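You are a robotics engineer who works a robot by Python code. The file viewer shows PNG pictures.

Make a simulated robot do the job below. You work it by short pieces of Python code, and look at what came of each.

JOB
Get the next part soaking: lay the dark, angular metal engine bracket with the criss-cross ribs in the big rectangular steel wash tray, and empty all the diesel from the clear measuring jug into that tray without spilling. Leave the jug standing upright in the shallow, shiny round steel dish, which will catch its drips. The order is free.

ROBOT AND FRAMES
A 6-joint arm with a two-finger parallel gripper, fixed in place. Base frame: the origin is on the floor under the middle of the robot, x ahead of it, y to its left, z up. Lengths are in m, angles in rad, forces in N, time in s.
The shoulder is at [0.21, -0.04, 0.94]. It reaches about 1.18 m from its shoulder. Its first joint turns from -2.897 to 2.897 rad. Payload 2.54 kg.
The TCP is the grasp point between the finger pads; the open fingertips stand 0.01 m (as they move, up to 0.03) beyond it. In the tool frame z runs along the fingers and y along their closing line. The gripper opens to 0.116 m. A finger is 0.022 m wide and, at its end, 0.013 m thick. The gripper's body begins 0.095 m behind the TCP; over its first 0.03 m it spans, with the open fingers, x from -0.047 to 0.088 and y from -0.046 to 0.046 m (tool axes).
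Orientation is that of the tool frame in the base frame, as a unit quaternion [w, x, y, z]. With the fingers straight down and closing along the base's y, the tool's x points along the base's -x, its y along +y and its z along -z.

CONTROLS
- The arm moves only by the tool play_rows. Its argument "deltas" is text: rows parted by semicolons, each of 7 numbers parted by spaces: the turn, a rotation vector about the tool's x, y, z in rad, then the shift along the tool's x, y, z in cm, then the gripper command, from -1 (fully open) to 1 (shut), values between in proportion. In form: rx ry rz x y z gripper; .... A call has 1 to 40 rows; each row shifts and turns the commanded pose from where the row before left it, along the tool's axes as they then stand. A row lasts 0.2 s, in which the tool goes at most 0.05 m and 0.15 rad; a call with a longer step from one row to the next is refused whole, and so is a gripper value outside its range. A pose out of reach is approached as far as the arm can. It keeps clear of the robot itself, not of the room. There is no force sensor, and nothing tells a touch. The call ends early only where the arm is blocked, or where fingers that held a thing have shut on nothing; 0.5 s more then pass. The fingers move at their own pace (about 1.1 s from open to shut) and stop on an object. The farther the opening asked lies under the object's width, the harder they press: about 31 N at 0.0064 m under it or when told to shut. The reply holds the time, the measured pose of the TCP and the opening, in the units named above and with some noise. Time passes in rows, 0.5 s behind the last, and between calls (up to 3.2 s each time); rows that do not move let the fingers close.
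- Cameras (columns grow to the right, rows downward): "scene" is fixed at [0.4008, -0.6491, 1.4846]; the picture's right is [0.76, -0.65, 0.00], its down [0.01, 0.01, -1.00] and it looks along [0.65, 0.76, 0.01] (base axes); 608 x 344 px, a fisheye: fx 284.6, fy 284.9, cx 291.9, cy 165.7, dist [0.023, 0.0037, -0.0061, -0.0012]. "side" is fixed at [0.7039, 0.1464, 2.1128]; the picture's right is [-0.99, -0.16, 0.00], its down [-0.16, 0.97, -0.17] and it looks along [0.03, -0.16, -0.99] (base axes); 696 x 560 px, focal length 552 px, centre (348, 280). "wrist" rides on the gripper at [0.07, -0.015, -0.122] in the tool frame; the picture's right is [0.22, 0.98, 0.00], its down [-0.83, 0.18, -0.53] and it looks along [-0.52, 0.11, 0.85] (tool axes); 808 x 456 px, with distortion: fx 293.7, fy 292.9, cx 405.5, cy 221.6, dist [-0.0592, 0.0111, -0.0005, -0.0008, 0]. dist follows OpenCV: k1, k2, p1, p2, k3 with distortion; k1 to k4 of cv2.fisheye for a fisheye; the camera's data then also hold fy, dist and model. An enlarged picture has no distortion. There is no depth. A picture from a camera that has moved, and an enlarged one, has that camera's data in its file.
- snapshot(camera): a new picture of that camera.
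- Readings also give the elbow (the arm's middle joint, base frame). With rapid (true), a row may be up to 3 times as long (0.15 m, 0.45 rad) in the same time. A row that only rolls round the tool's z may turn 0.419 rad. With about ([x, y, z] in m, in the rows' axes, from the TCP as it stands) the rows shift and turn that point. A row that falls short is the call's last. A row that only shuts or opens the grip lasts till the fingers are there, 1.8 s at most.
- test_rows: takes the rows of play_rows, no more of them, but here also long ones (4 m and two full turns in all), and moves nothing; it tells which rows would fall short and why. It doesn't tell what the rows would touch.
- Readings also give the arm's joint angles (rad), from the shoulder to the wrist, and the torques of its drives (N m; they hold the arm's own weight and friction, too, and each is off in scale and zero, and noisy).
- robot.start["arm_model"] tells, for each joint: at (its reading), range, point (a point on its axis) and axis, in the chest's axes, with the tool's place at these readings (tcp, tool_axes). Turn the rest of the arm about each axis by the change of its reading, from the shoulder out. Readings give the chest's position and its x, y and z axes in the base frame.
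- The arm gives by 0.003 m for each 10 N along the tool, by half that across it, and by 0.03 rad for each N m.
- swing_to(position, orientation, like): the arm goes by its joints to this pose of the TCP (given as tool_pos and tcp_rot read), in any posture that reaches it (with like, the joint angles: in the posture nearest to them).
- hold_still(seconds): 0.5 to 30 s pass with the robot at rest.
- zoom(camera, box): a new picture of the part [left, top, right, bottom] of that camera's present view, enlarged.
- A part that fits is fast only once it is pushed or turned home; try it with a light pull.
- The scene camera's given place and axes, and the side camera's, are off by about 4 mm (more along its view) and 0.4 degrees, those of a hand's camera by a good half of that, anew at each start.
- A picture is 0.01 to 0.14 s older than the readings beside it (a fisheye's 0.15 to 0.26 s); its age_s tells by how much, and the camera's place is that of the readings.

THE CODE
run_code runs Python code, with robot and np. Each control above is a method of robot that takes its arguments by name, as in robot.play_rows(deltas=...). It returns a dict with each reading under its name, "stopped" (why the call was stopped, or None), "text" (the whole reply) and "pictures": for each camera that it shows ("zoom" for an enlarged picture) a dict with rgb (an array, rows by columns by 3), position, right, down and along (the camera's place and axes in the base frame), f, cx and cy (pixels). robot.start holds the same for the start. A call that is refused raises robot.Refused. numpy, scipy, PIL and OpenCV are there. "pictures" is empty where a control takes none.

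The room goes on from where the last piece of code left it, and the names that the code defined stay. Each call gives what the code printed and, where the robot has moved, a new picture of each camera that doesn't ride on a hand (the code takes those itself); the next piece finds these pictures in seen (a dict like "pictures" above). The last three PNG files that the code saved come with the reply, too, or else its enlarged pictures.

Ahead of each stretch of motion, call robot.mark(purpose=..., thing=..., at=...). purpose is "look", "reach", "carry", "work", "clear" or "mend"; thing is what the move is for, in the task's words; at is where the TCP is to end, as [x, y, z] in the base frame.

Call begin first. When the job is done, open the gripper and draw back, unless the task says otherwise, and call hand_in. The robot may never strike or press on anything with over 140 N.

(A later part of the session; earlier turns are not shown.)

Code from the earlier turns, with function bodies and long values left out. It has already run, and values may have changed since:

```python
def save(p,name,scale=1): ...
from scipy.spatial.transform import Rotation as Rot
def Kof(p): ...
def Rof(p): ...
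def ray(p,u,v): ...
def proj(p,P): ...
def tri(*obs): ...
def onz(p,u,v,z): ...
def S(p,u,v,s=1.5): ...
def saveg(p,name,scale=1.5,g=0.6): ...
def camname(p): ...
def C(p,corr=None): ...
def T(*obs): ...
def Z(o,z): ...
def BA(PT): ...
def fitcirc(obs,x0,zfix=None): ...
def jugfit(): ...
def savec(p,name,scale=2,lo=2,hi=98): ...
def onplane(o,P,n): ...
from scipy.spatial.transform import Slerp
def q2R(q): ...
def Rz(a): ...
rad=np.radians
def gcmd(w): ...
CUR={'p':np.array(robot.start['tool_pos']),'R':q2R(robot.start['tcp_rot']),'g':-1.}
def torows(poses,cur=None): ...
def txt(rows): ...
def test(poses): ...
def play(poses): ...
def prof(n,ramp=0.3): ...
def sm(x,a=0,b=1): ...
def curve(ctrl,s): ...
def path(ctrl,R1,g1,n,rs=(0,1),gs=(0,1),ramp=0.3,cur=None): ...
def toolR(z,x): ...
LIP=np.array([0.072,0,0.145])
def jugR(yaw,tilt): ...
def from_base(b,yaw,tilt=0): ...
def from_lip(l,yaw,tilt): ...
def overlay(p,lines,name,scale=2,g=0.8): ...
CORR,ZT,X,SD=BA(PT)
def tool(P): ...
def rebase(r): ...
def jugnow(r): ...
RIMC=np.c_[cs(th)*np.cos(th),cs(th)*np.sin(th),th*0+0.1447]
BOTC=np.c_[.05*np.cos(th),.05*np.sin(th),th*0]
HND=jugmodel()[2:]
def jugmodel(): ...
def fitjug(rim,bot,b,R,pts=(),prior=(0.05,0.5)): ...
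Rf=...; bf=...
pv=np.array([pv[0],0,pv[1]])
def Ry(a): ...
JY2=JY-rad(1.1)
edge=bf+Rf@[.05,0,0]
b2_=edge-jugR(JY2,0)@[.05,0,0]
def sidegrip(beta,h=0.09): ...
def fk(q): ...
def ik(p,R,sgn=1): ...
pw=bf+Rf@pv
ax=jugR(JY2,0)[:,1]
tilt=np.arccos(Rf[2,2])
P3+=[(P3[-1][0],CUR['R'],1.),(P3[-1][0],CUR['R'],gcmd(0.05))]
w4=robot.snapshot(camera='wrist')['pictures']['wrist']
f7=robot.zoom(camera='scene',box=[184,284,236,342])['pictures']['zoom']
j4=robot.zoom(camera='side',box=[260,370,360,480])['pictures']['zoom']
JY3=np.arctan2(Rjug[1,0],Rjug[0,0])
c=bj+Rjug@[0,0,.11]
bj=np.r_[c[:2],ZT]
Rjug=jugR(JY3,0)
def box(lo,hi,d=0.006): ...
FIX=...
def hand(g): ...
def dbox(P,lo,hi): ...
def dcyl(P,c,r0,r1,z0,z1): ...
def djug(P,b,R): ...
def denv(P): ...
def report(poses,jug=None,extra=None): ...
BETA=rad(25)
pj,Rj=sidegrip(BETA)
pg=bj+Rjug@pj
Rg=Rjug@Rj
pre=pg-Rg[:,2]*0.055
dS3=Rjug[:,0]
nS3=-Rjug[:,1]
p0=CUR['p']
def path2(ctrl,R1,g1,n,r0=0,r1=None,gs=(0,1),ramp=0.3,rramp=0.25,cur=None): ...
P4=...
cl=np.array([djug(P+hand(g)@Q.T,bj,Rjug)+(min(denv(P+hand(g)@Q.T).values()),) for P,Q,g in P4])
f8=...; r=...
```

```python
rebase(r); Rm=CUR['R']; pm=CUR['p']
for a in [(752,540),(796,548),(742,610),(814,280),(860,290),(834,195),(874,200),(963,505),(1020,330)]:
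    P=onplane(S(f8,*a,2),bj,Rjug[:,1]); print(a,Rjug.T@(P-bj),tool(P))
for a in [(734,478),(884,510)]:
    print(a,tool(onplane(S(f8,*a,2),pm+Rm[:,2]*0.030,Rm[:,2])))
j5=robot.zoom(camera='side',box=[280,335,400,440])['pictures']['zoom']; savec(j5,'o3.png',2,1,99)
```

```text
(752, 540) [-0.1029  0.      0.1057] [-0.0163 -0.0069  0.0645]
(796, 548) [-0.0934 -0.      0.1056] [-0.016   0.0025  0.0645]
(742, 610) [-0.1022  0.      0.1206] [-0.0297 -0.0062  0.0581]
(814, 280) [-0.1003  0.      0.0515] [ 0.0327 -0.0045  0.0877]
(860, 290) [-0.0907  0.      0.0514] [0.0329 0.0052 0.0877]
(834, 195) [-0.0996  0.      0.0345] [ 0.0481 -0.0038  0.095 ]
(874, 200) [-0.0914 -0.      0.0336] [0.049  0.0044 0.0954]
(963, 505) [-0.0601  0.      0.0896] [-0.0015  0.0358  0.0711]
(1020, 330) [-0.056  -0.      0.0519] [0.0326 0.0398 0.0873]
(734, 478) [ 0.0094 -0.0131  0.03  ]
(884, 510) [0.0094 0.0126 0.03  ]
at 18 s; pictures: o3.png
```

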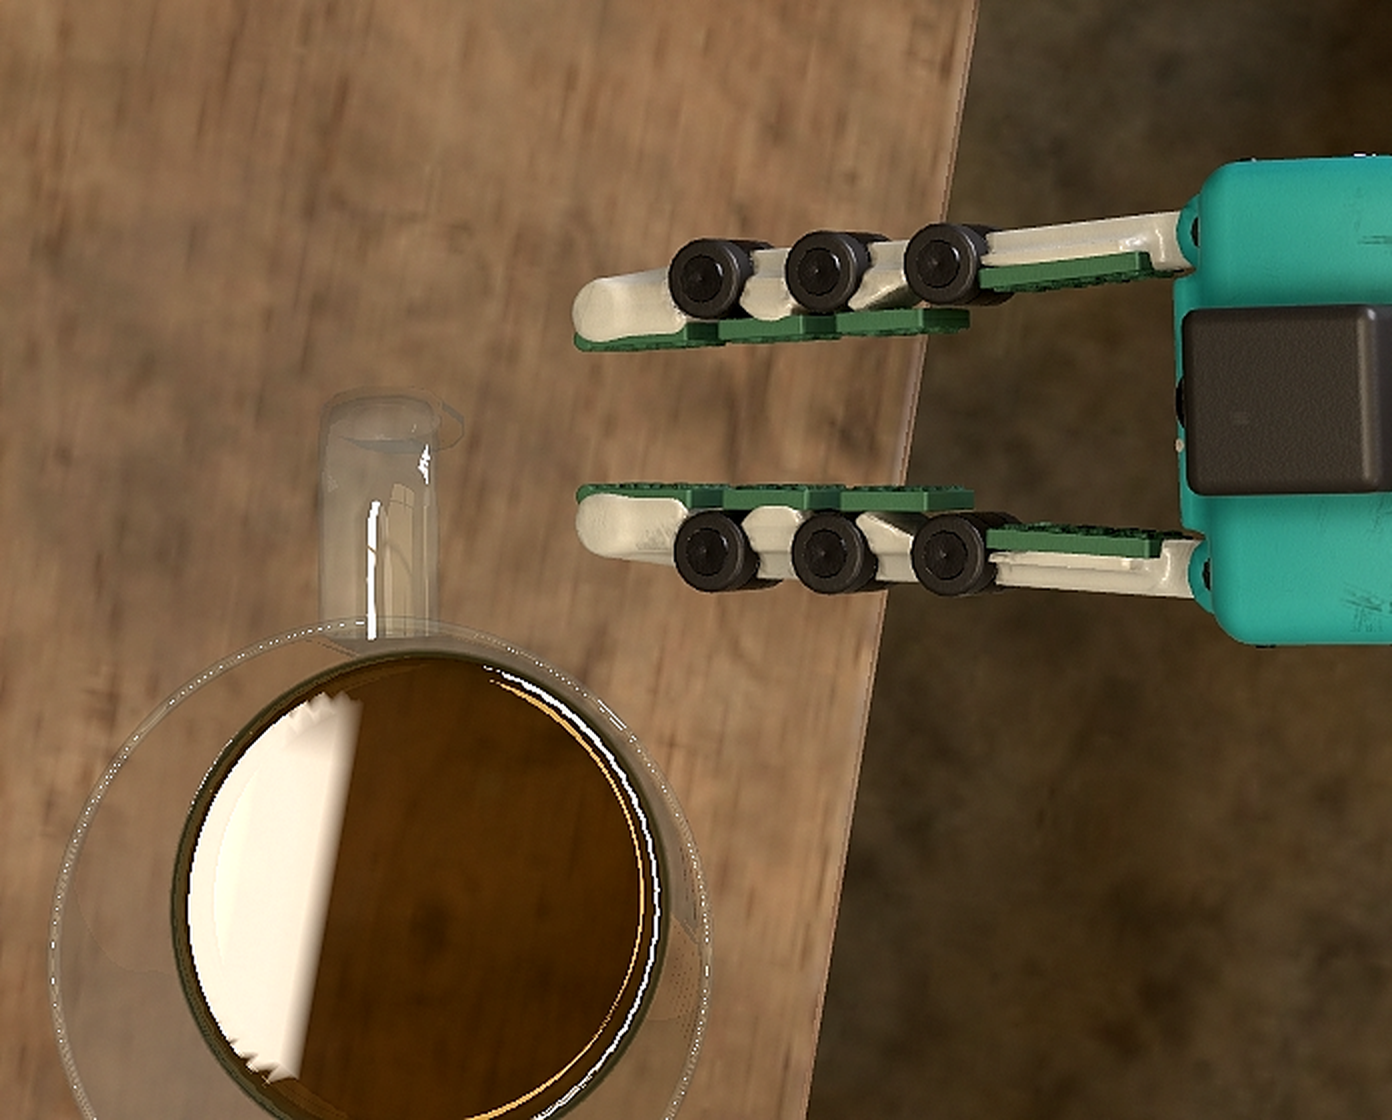

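```python
Rj=Ry(rad(-2.6))@sidegrip(BETA)[1]; pj=np.array([-0.097,0,0.089])-Rj[:,2]*0.015
pg=bj+Rjug@pj; Rg=Rjug@Rj
P5=path([pg],Rg,CUR['g'],6,ramp=0.45)+[(pg,Rg,gcmd(0.015)),(pg,Rg,1.)]
report(P5[:6],(bj,Rjug))
robot.mark(purpose='mend',thing='clear measuring jug',at=[float(v) for v in pg])
r=play(P5)
w6=robot.snapshot(camera='wrist')['pictures']['wrist']; save(w6,'o1.png',2)
j6=robot.zoom(camera='side',box=[270,345,400,470])['pictures']['zoom']; savec(j6,'o2.png',2,1,99)
f10=robot.zoom(camera='scene',box=[170,284,236,342])['pictures']['zoom']; save(f10,'o3.png',2)
```

```text
[0.7149 0.1467 0.9966] q [-0.47 -0.13  2.35 -0.54  0.52  0.61] {'table': 0.095, 'tray': 0.075, 'pulley': 0.232, 'dish': 0.185} [0.019 0.021]
[0.7239 0.148  0.9924] q [-0.46 -0.1   2.37 -0.52  0.51  0.59] {'table': 0.09, 'tray': 0.068, 'pulley': 0.229, 'dish': 0.177} [0.015 0.013]
[0.7388 0.1503 0.9856] q [-0.44 -0.05  2.4  -0.48  0.5   0.56] {'table': 0.083, 'tray': 0.059, 'pulley': 0.225, 'dish': 0.163} [0.01  0.006]
[0.7537 0.1526 0.9788] q [-0.43  0.    2.43 -0.44  0.49  0.53] {'table': 0.076, 'tray': 0.055, 'pulley': 0.222, 'dish': 0.15} [0.007 0.006]
[0.7627 0.154  0.9746] q [-0.42  0.03  2.45 -0.41  0.48  0.51] {'table': 0.072, 'tray': 0.054, 'pulley': 0.221, 'dish': 0.142} [0.007 0.006]
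[0.7643 0.1543 0.9739] q [-0.41  0.04  2.45 -0.41  0.48  0.51] {'table': 0.071, 'tray': 0.054, 'pulley': 0.221, 'dish': 0.141} [0.007 0.006]
clock: 20.1
tool_pos: [0.764, 0.1539, 0.9761]
tcp_rot: [0.535, -0.068, 0.839, 0.068]
finger_gap: 0.0095
joint angles: [-0.417, 0.038, 0.0, 2.454, -0.419, 0.476, 0.51]
joint torques: [-1.58, -13.44, 0.47, -11.39, -0.37, -1.2, 0.07]
elbow: [0.2267, -0.0318, 1.3853]
joints allow a turn about the tool's z of: [2.443, -3.491]
chest position: [0.2107, -0.0003, 0.9383]
chest axes: [[1.0, 0.0, -0.0007], [0.0, 1.0, -0.0001], [0.0007, 0.0001, 1.0]]
stopped None pos err [-0.0003 -0.0004  0.0022] rot err [-0.003  -0.0054 -0.001 ]
at 20 s; pictures: scene, side, o1.png, o2.png, o3.png
```

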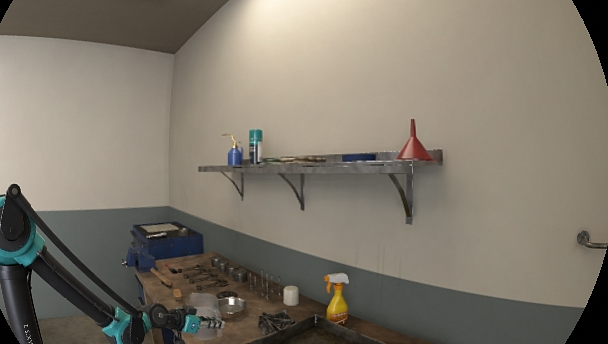

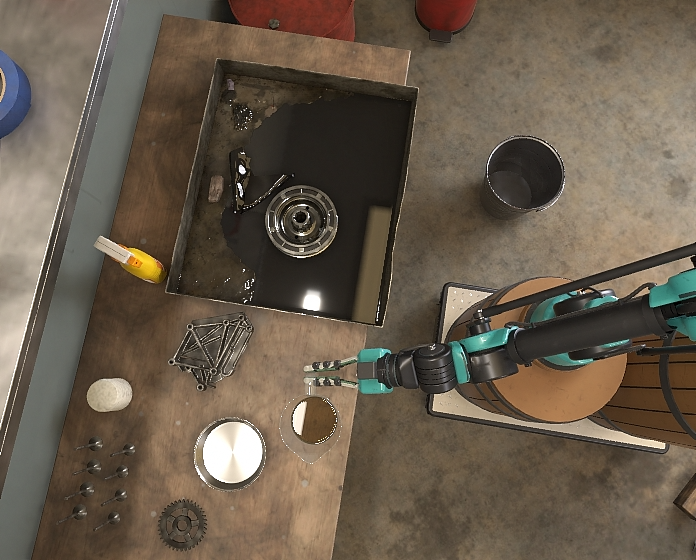

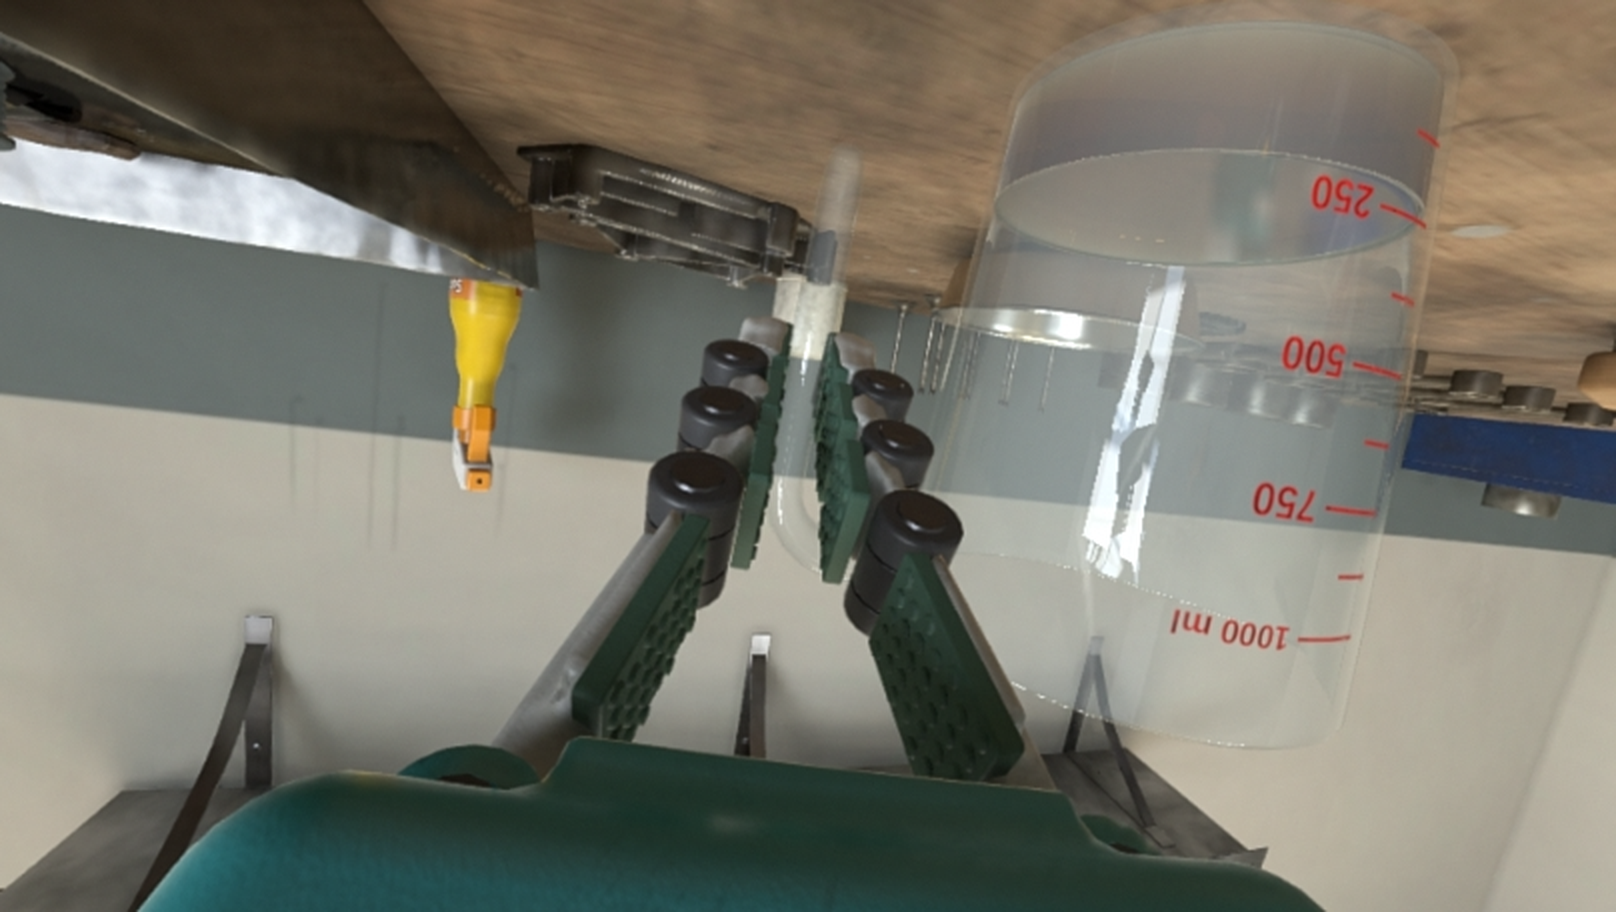

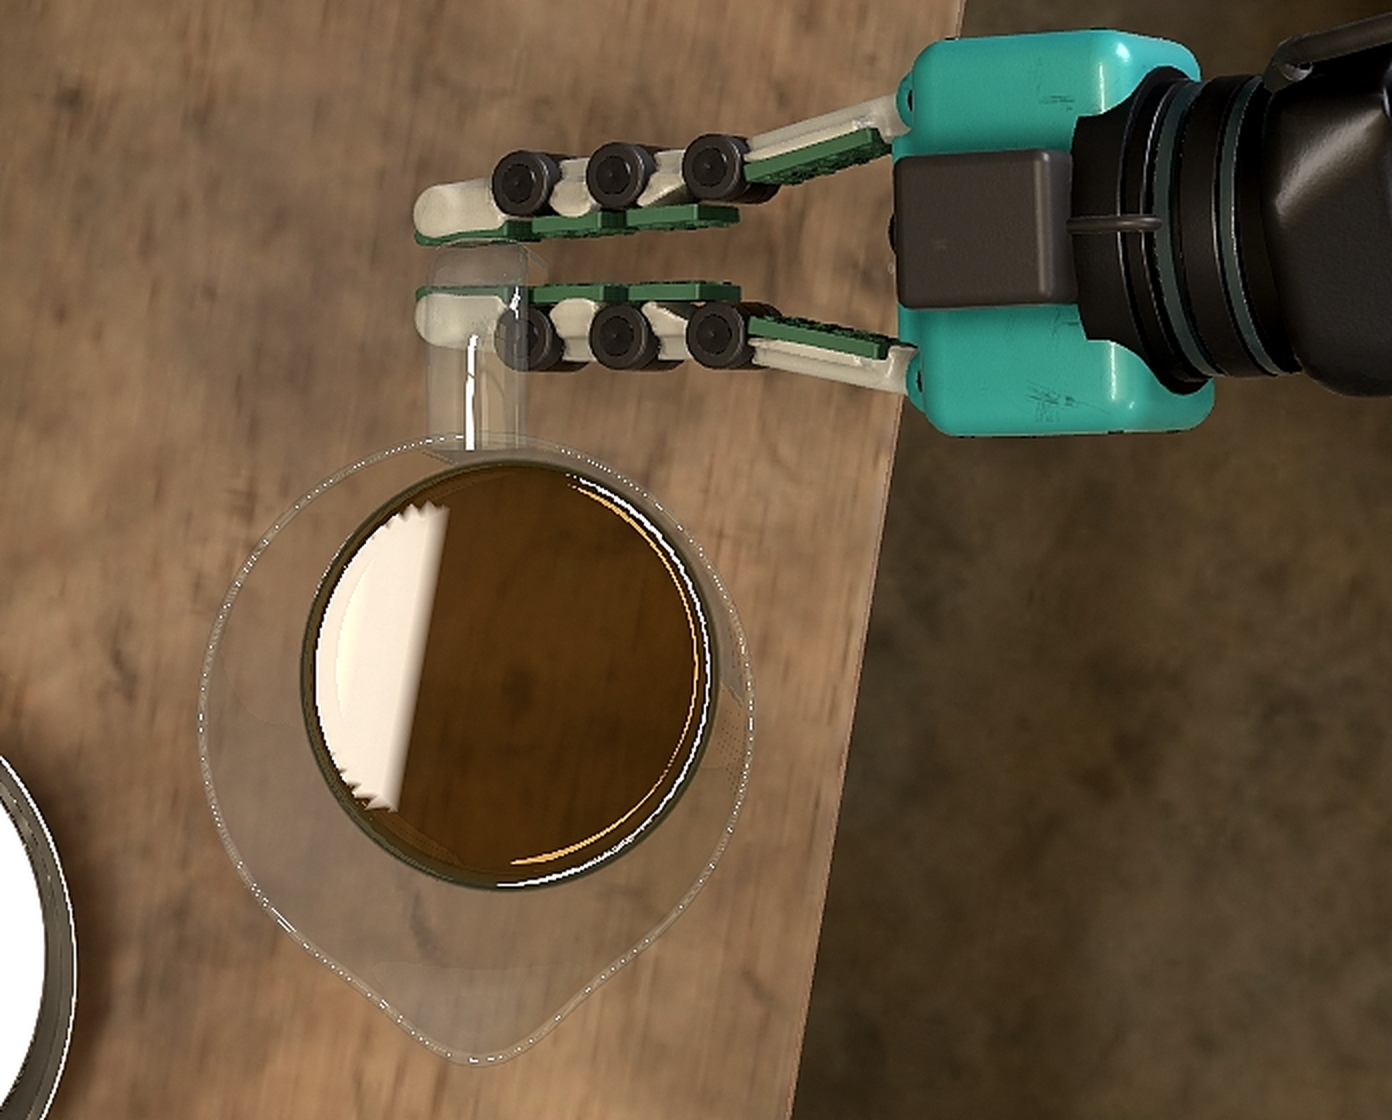

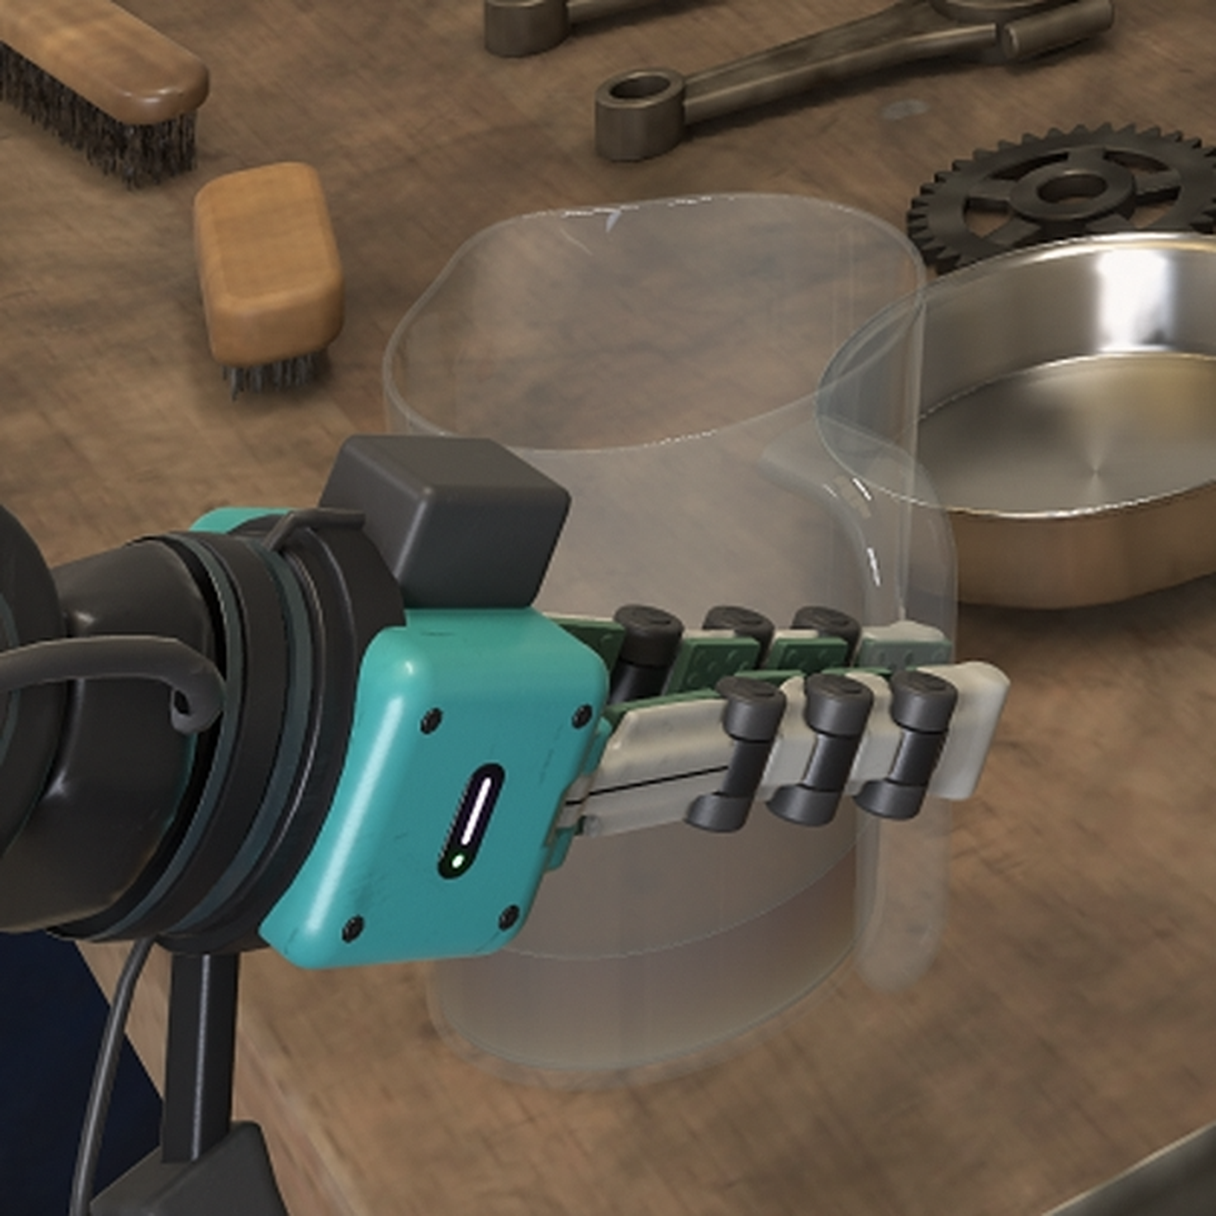

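```python
rebase(r); rG=r
p_jt=Rjug.T@(CUR['p']-bj-[-0.0007,0.0007,0]); R_jt=Rjug.T@CUR['R']; print(p_jt)
up=CUR['p']+[0,0,0.04]
robot.mark(purpose='carry',thing='clear measuring jug',at=[float(v) for v in up])
r=play(path([up],CUR['R'],1.,5,ramp=0.5))
w7=robot.snapshot(camera='wrist')['pictures']['wrist']; save(w7,'o1.png',2)
f11=robot.zoom(camera='scene',box=[170,278,236,342])['pictures']['zoom']
j7=robot.zoom(camera='side',box=[270,345,400,470])['pictures']['zoom']
b,R=jugnow(r); overlay(f11,[b+l@R.T for l in jugmodel()],'o2.png'); overlay(j7,[b+l@R.T for l in jugmodel()],'o3.png')
```

```text
[-0.0984  0.0134  0.0975]
clock: 21.6
tool_pos: [0.7641, 0.1563, 1.0163]
tcp_rot: [0.536, -0.069, 0.838, 0.069]
finger_gap: 0.0095
joint angles: [-0.417, -0.056, 0.0, 2.307, -0.422, 0.473, 0.515]
joint torques: [-1.19, -11.55, 0.2, -14.49, -0.32, -2.09, 0.18]
elbow: [0.1871, -0.0512, 1.3832]
joints allow a turn about the tool's z of: [2.443, -3.491]
chest position: [0.2108, -0.0003, 0.9382]
chest axes: [[1.0, 0.0, -0.0007], [0.0, 1.0, -0.0001], [0.0007, 0.0001, 1.0]]
stopped None pos err [0.0001 0.0024 0.0002] rot err [ 0.0009 -0.0028  0.0028]
at 22 s; pictures: scene, side, o1.png, o2.png, o3.png
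```

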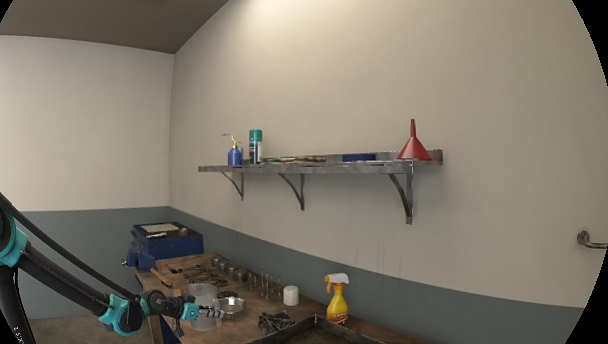

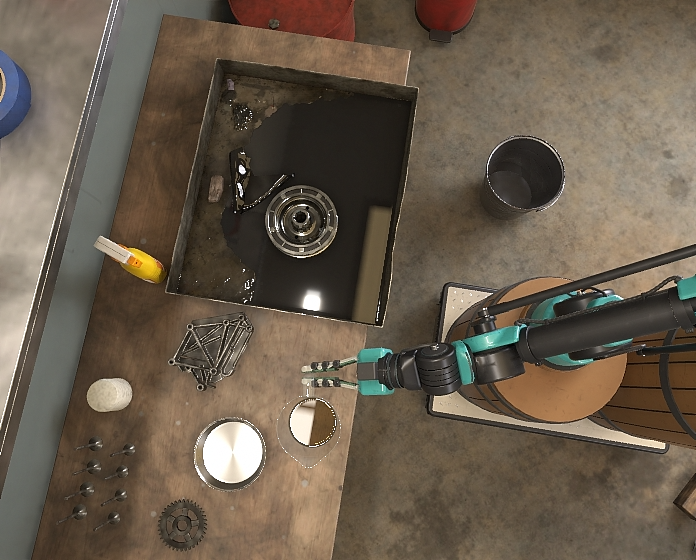

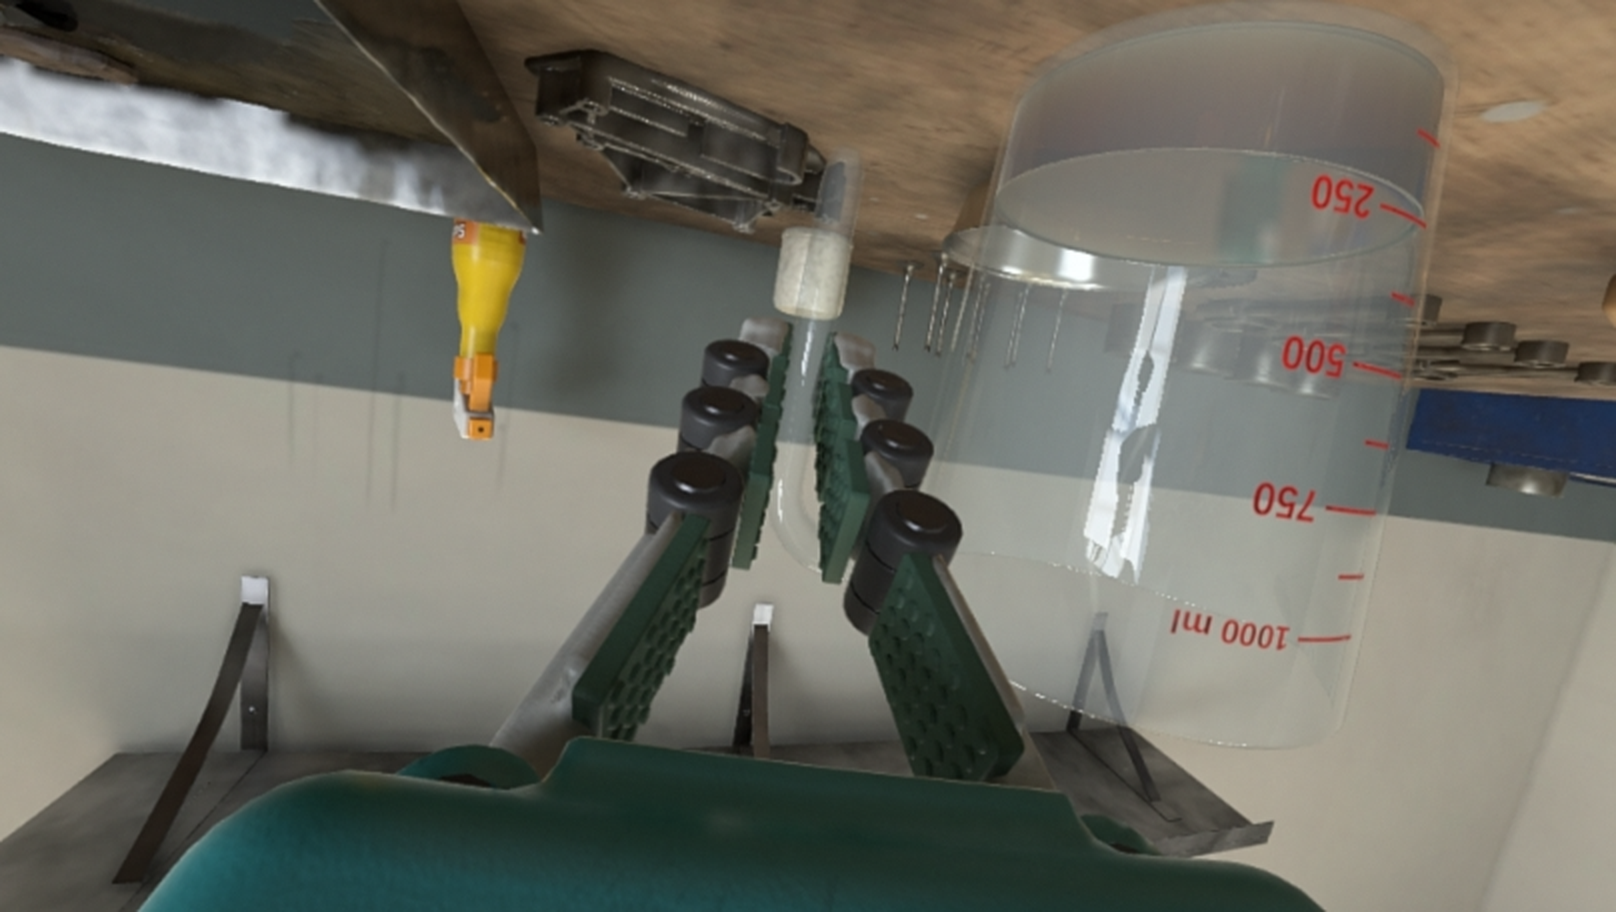

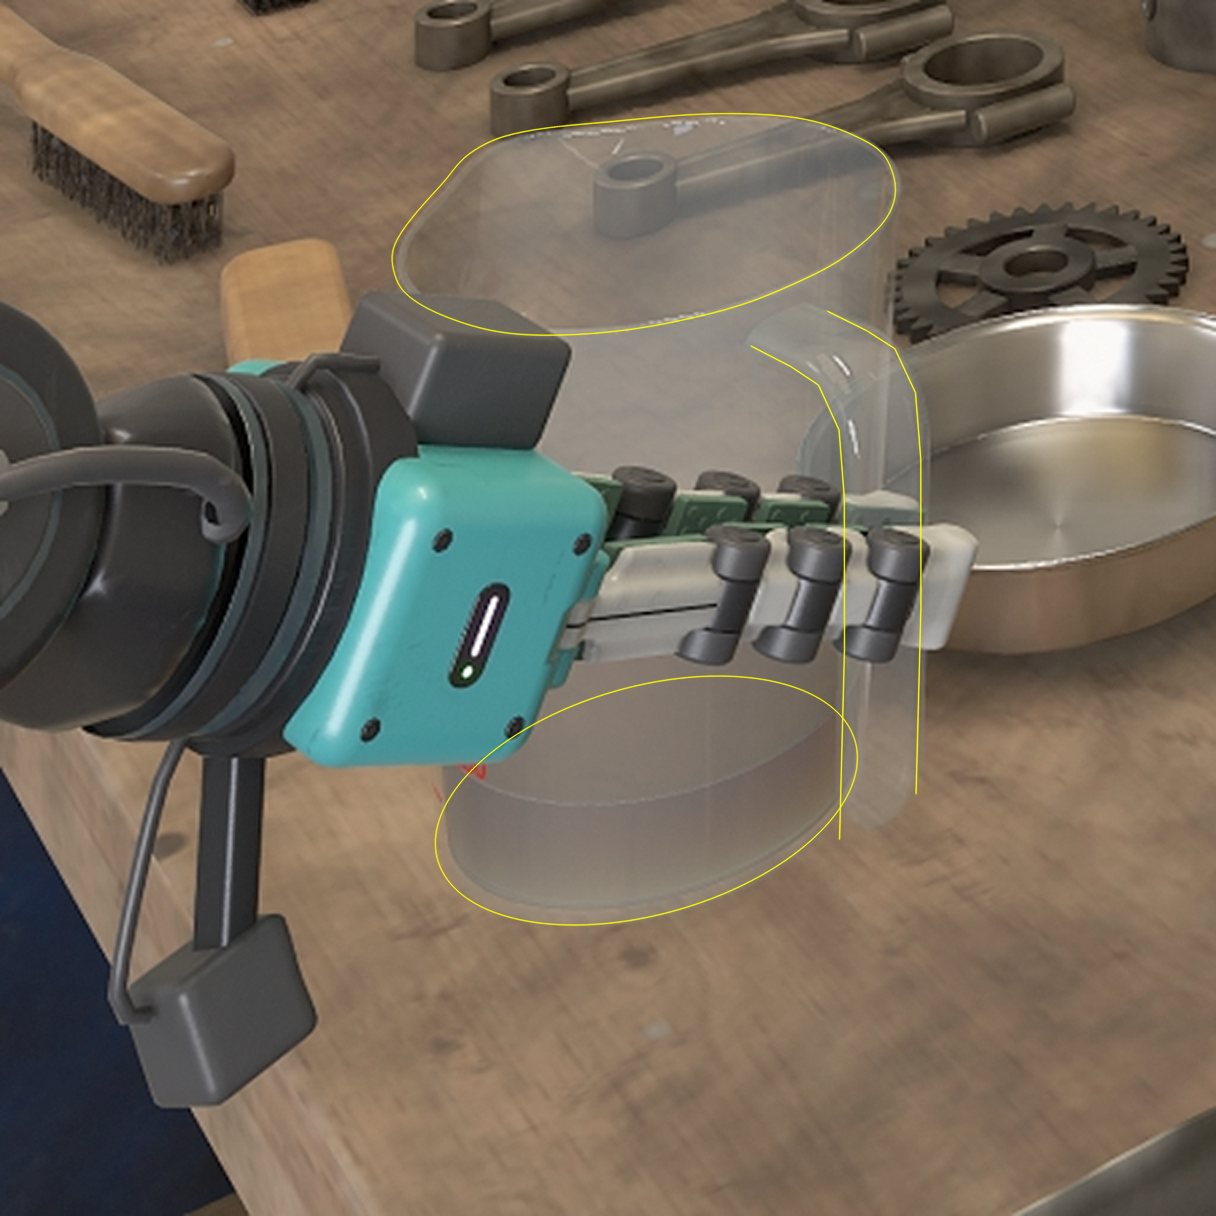

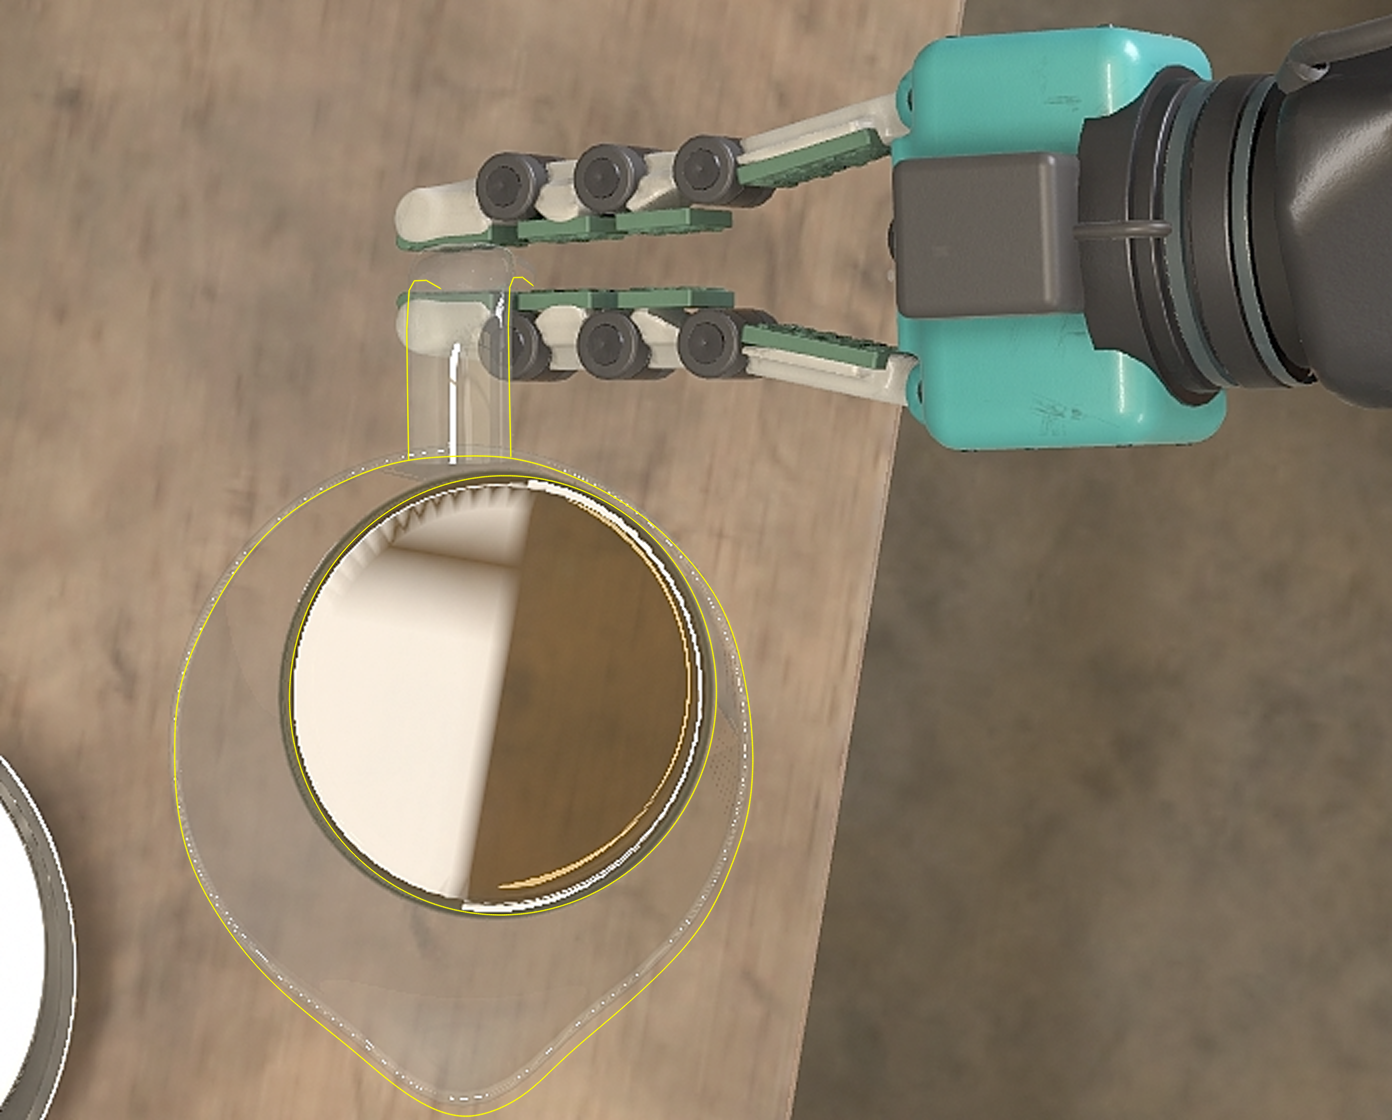

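```python
rebase(r)
g=np.array(np.meshgrid(np.arange(-.06,.06,.002),np.arange(-.06,.06,.002),np.arange(.003,.145,.002))).reshape(3,-1).T; g=g[np.hypot(g[:,0],g[:,1])<.048+.07*g[:,2]]
for t in (45,55,60,65,70,75,80,85,90):
    u=Ry(rad(t))[2]; print(t,[int(((g@u)<(np.array([l,0,.145])@u)).sum()*8e-3) for l in (.058,.07)],end='; ')
print()
JP=np.vstack([RIMC[::15],BOTC[::15],(RIMC[::15]+BOTC[::15])/2]+HND); JPt=(JP-p_jt)@R_jt
PY=rad(55); LXY=np.array([0.79,-0.38])
def lipz(t): return np.interp(np.degrees(t),[0,20,45,70,90,115],[1.135,1.11,1.065,1.005,0.975,0.965])
b,R=jugnow(r); yaw0=np.arctan2(R[1,0],R[0,0]); MID=np.array([0,0,.07])
Re=jugR(PY,rad(45)); cend=np.r_[LXY,lipz(rad(45))]+Re@(MID-LIP); c0=b+R@MID
n=26; s=prof(n,0.3); Cc=curve([c0,c0+[0,-0.01,.075],[0.775,0.08,1.08],[0.785,-0.25,1.08],cend],s)
u=np.r_[np.zeros(14),prof(12,0.45)]; dR=Rot.from_matrix(jugR(yaw0,0).T@R).as_rotvec()
P6=[]
for i in range(n):
    Q=jugR(yaw0+(PY-yaw0)*s[i],rad(45)*u[i])@Rot.from_rotvec(dR*(1-s[i])).as_matrix(); P6.append((Cc[i]+Q@(p_jt-MID),Q@R_jt,1.))
test(P6); report(P6,None,JPt)
```

```text
45 [720, 611]; 55 [511, 373]; 60 [394, 259]; 65 [286, 162]; 70 [192, 85]; 75 [110, 28]; 80 [45, 1]; 85 [3, 0]; 90 [0, 0]; 
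26 rows, max step cm 4.13 rad 0.126 every row is in reach
[0.764  0.1562 1.0169] q [-0.42 -0.06  2.3  -0.43  0.47  0.52] {'table': 0.041, 'tray': 0.064, 'pulley': 0.24, 'dish': 0.06} 
[0.7637 0.1556 1.0206] q [-0.42 -0.07  2.29 -0.44  0.48  0.53] {'table': 0.044, 'tray': 0.066, 'pulley': 0.241, 'dish': 0.06} 
[0.7627 0.1533 1.0302] q [-0.42 -0.09  2.25 -0.46  0.48  0.56] {'table': 0.054, 'tray': 0.07, 'pulley': 0.241, 'dish': 0.062} 
[0.7613 0.1465 1.0465] q [-0.42 -0.13  2.19 -0.48  0.49  0.58] {'table': 0.07, 'tray': 0.079, 'pulley': 0.24, 'dish': 0.07} 
[0.7599 0.1299 1.0662] q [-0.39 -0.18  2.12 -0.49  0.49  0.59] {'table': 0.09, 'tray': 0.089, 'pulley': 0.232, 'dish': 0.087} 
[0.7587 0.1011 1.0828] q [-0.34 -0.23  2.06 -0.46  0.48  0.55] {'table': 0.107, 'tray': 0.097, 'pulley': 0.213, 'dish': 0.111} 
[0.7575 0.0639 1.0932] q [-0.26 -0.27  2.02 -0.39  0.47  0.48] {'table': 0.117, 'tray': 0.086, 'pulley': 0.183, 'dish': 0.137} 
[0.756  0.0232 1.0988] q [-0.17 -0.3   1.99 -0.31  0.45  0.38] {'table': 0.123, 'tray': 0.066, 'pulley': 0.151, 'dish': 0.167} 
[ 0.7544 -0.018   1.1018] q [-0.08 -0.32  1.98 -0.2   0.44  0.27] {'table': 0.126, 'tray': 0.06, 'pulley': 0.122, 'dish': 0.199} 
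[ 0.7524 -0.059   1.1035] q [ 0.02 -0.33  1.97 -0.09  0.43  0.14] {'table': 0.127, 'tray': 0.062, 'pulley': 0.101, 'dish': 0.233} 
[ 0.7502 -0.0999  1.1046] q [ 0.11 -0.33  1.97  0.03  0.43  0.02] {'table': 0.128, 'tray': 0.063, 'pulley': 0.075, 'dish': 0.268} 
[ 0.7474 -0.1406  1.1054] q [ 0.21 -0.32  1.97  0.14  0.43 -0.11] {'table': 0.129, 'tray': 0.066, 'pulley': 0.058, 'dish': 0.305} 
[ 0.7437 -0.1811  1.1057] q [ 0.3  -0.31  1.97  0.24  0.44 -0.22] {'table': 0.13, 'tray': 0.086, 'pulley': 0.056, 'dish': 0.343} 
[ 0.7392 -0.2215  1.1055] q [ 0.39 -0.28  1.98  0.33  0.46 -0.32] {'table': 0.129, 'tray': 0.091, 'pulley': 0.056, 'dish': 0.382} 
[ 0.7336 -0.2616  1.1053] q [ 0.48 -0.26  1.99  0.4   0.47 -0.4 ] {'table': 0.129, 'tray': 0.09, 'pulley': 0.055, 'dish': 0.422} 
[ 0.7271 -0.3009  1.1065] q [ 0.55 -0.23  2.    0.43  0.48 -0.46] {'table': 0.127, 'tray': 0.087, 'pulley': 0.053, 'dish': 0.464} 
[ 0.72   -0.339   1.1103] q [ 0.61 -0.2   1.99  0.41  0.47 -0.5 ] {'table': 0.123, 'tray': 0.083, 'pulley': 0.05, 'dish': 0.507} 
[ 0.7126 -0.3753  1.1167] q [ 0.65 -0.18  1.98  0.34  0.45 -0.51] {'table': 0.118, 'tray': 0.078, 'pulley': 0.056, 'dish': 0.548} 
[ 0.7054 -0.4095  1.1245] q [ 0.68 -0.16  1.97  0.21  0.43 -0.49] {'table': 0.112, 'tray': 0.073, 'pulley': 0.09, 'dish': 0.579} 
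[ 0.699  -0.4396  1.1323] q [ 0.69 -0.13  1.96  0.05  0.4  -0.43] {'table': 0.107, 'tray': 0.067, 'pulley': 0.132, 'dish': 0.608} 
[ 0.6943 -0.4637  1.1392] q [ 0.7  -0.11  1.96 -0.14  0.39 -0.36] {'table': 0.103, 'tray': 0.062, 'pulley': 0.153, 'dish': 0.632} 
[ 0.6918 -0.4805  1.145 ] q [ 0.7  -0.09  1.96 -0.33  0.38 -0.27] {'table': 0.101, 'tray': 0.057, 'pulley': 0.169, 'dish': 0.652} 
[ 0.6908 -0.4909  1.1489] q [ 0.69 -0.08  1.97 -0.49  0.38 -0.2 ] {'table': 0.1, 'tray': 0.047, 'pulley': 0.172, 'dish': 0.666} 
[ 0.6906 -0.4963  1.151 ] q [ 0.68 -0.07  1.97 -0.58  0.38 -0.15] {'table': 0.099, 'tray': 0.042, 'pulley': 0.175, 'dish': 0.674} 
[ 0.6907 -0.4982  1.1518] q [ 0.68 -0.07  1.97 -0.62  0.39 -0.14] {'table': 0.099, 'tray': 0.04, 'pulley': 0.176, 'dish': 0.674} 
[ 0.6907 -0.4985  1.1519] q [ 0.68 -0.06  1.97 -0.62  0.39 -0.13] {'table': 0.099, 'tray': 0.04, 'pulley': 0.176, 'dish': 0.674}
at 22 s; pictures: scene, side
```

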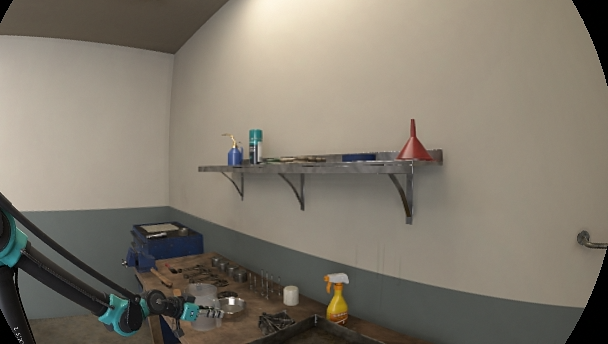

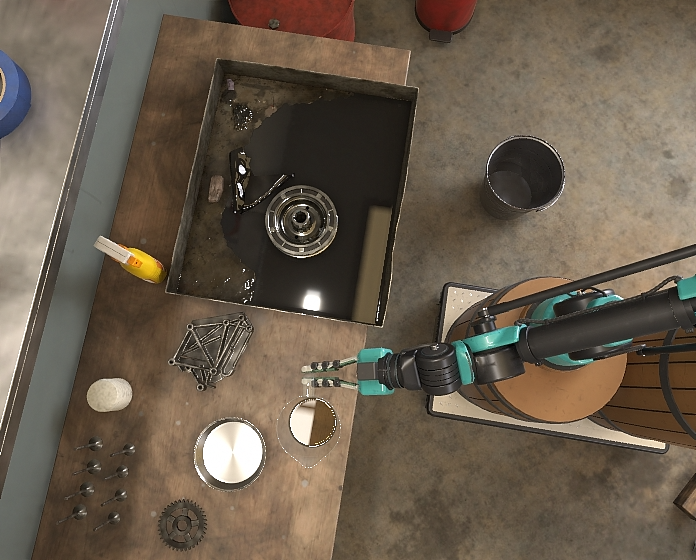

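```python
robot.mark(purpose='carry',thing='clear measuring jug',at=[float(v) for v in P6[-1][0]])
r=play(P6)
w8=robot.snapshot(camera='wrist')['pictures']['wrist']; save(w8,'o1.png',2)
j8=robot.zoom(camera='side',box=[230,20,480,240])['pictures']['zoom']
b,R=jugnow(r); lip=b+R@LIP; print(lip); overlay(j8,[b+l@R.T for l in jugmodel()[:2]]+[[np.r_[lip[:2],.89]]],'o3.png')
```

```text
clock: 27.6
tool_pos: [0.6934, -0.4998, 1.1513]
tcp_rot: [0.386, 0.05, 0.809, -0.44]
finger_gap: 0.0095
joint angles: [0.679, -0.059, 0.0, 1.972, -0.606, 0.393, -0.147]
joint torques: [-1.73, -15.09, 0.18, -16.56, -0.21, -1.96, -0.06]
elbow: [0.1887, -0.02, 1.3841]
joints allow a turn about the tool's z of: [3.142, -2.793]
chest position: [0.2098, -0.0007, 0.9392]
chest axes: [[1.0, 0.0, -0.0007], [0.0, 1.0, 0.001], [0.0007, -0.001, 1.0]]
stopped None pos err [ 0.0027 -0.0013 -0.0006] rot err [0.0077 0.0025 0.0004]
[ 0.7925 -0.3806  1.065 ]
at 28 s; pictures: scene, side, o1.png, o3.png
```

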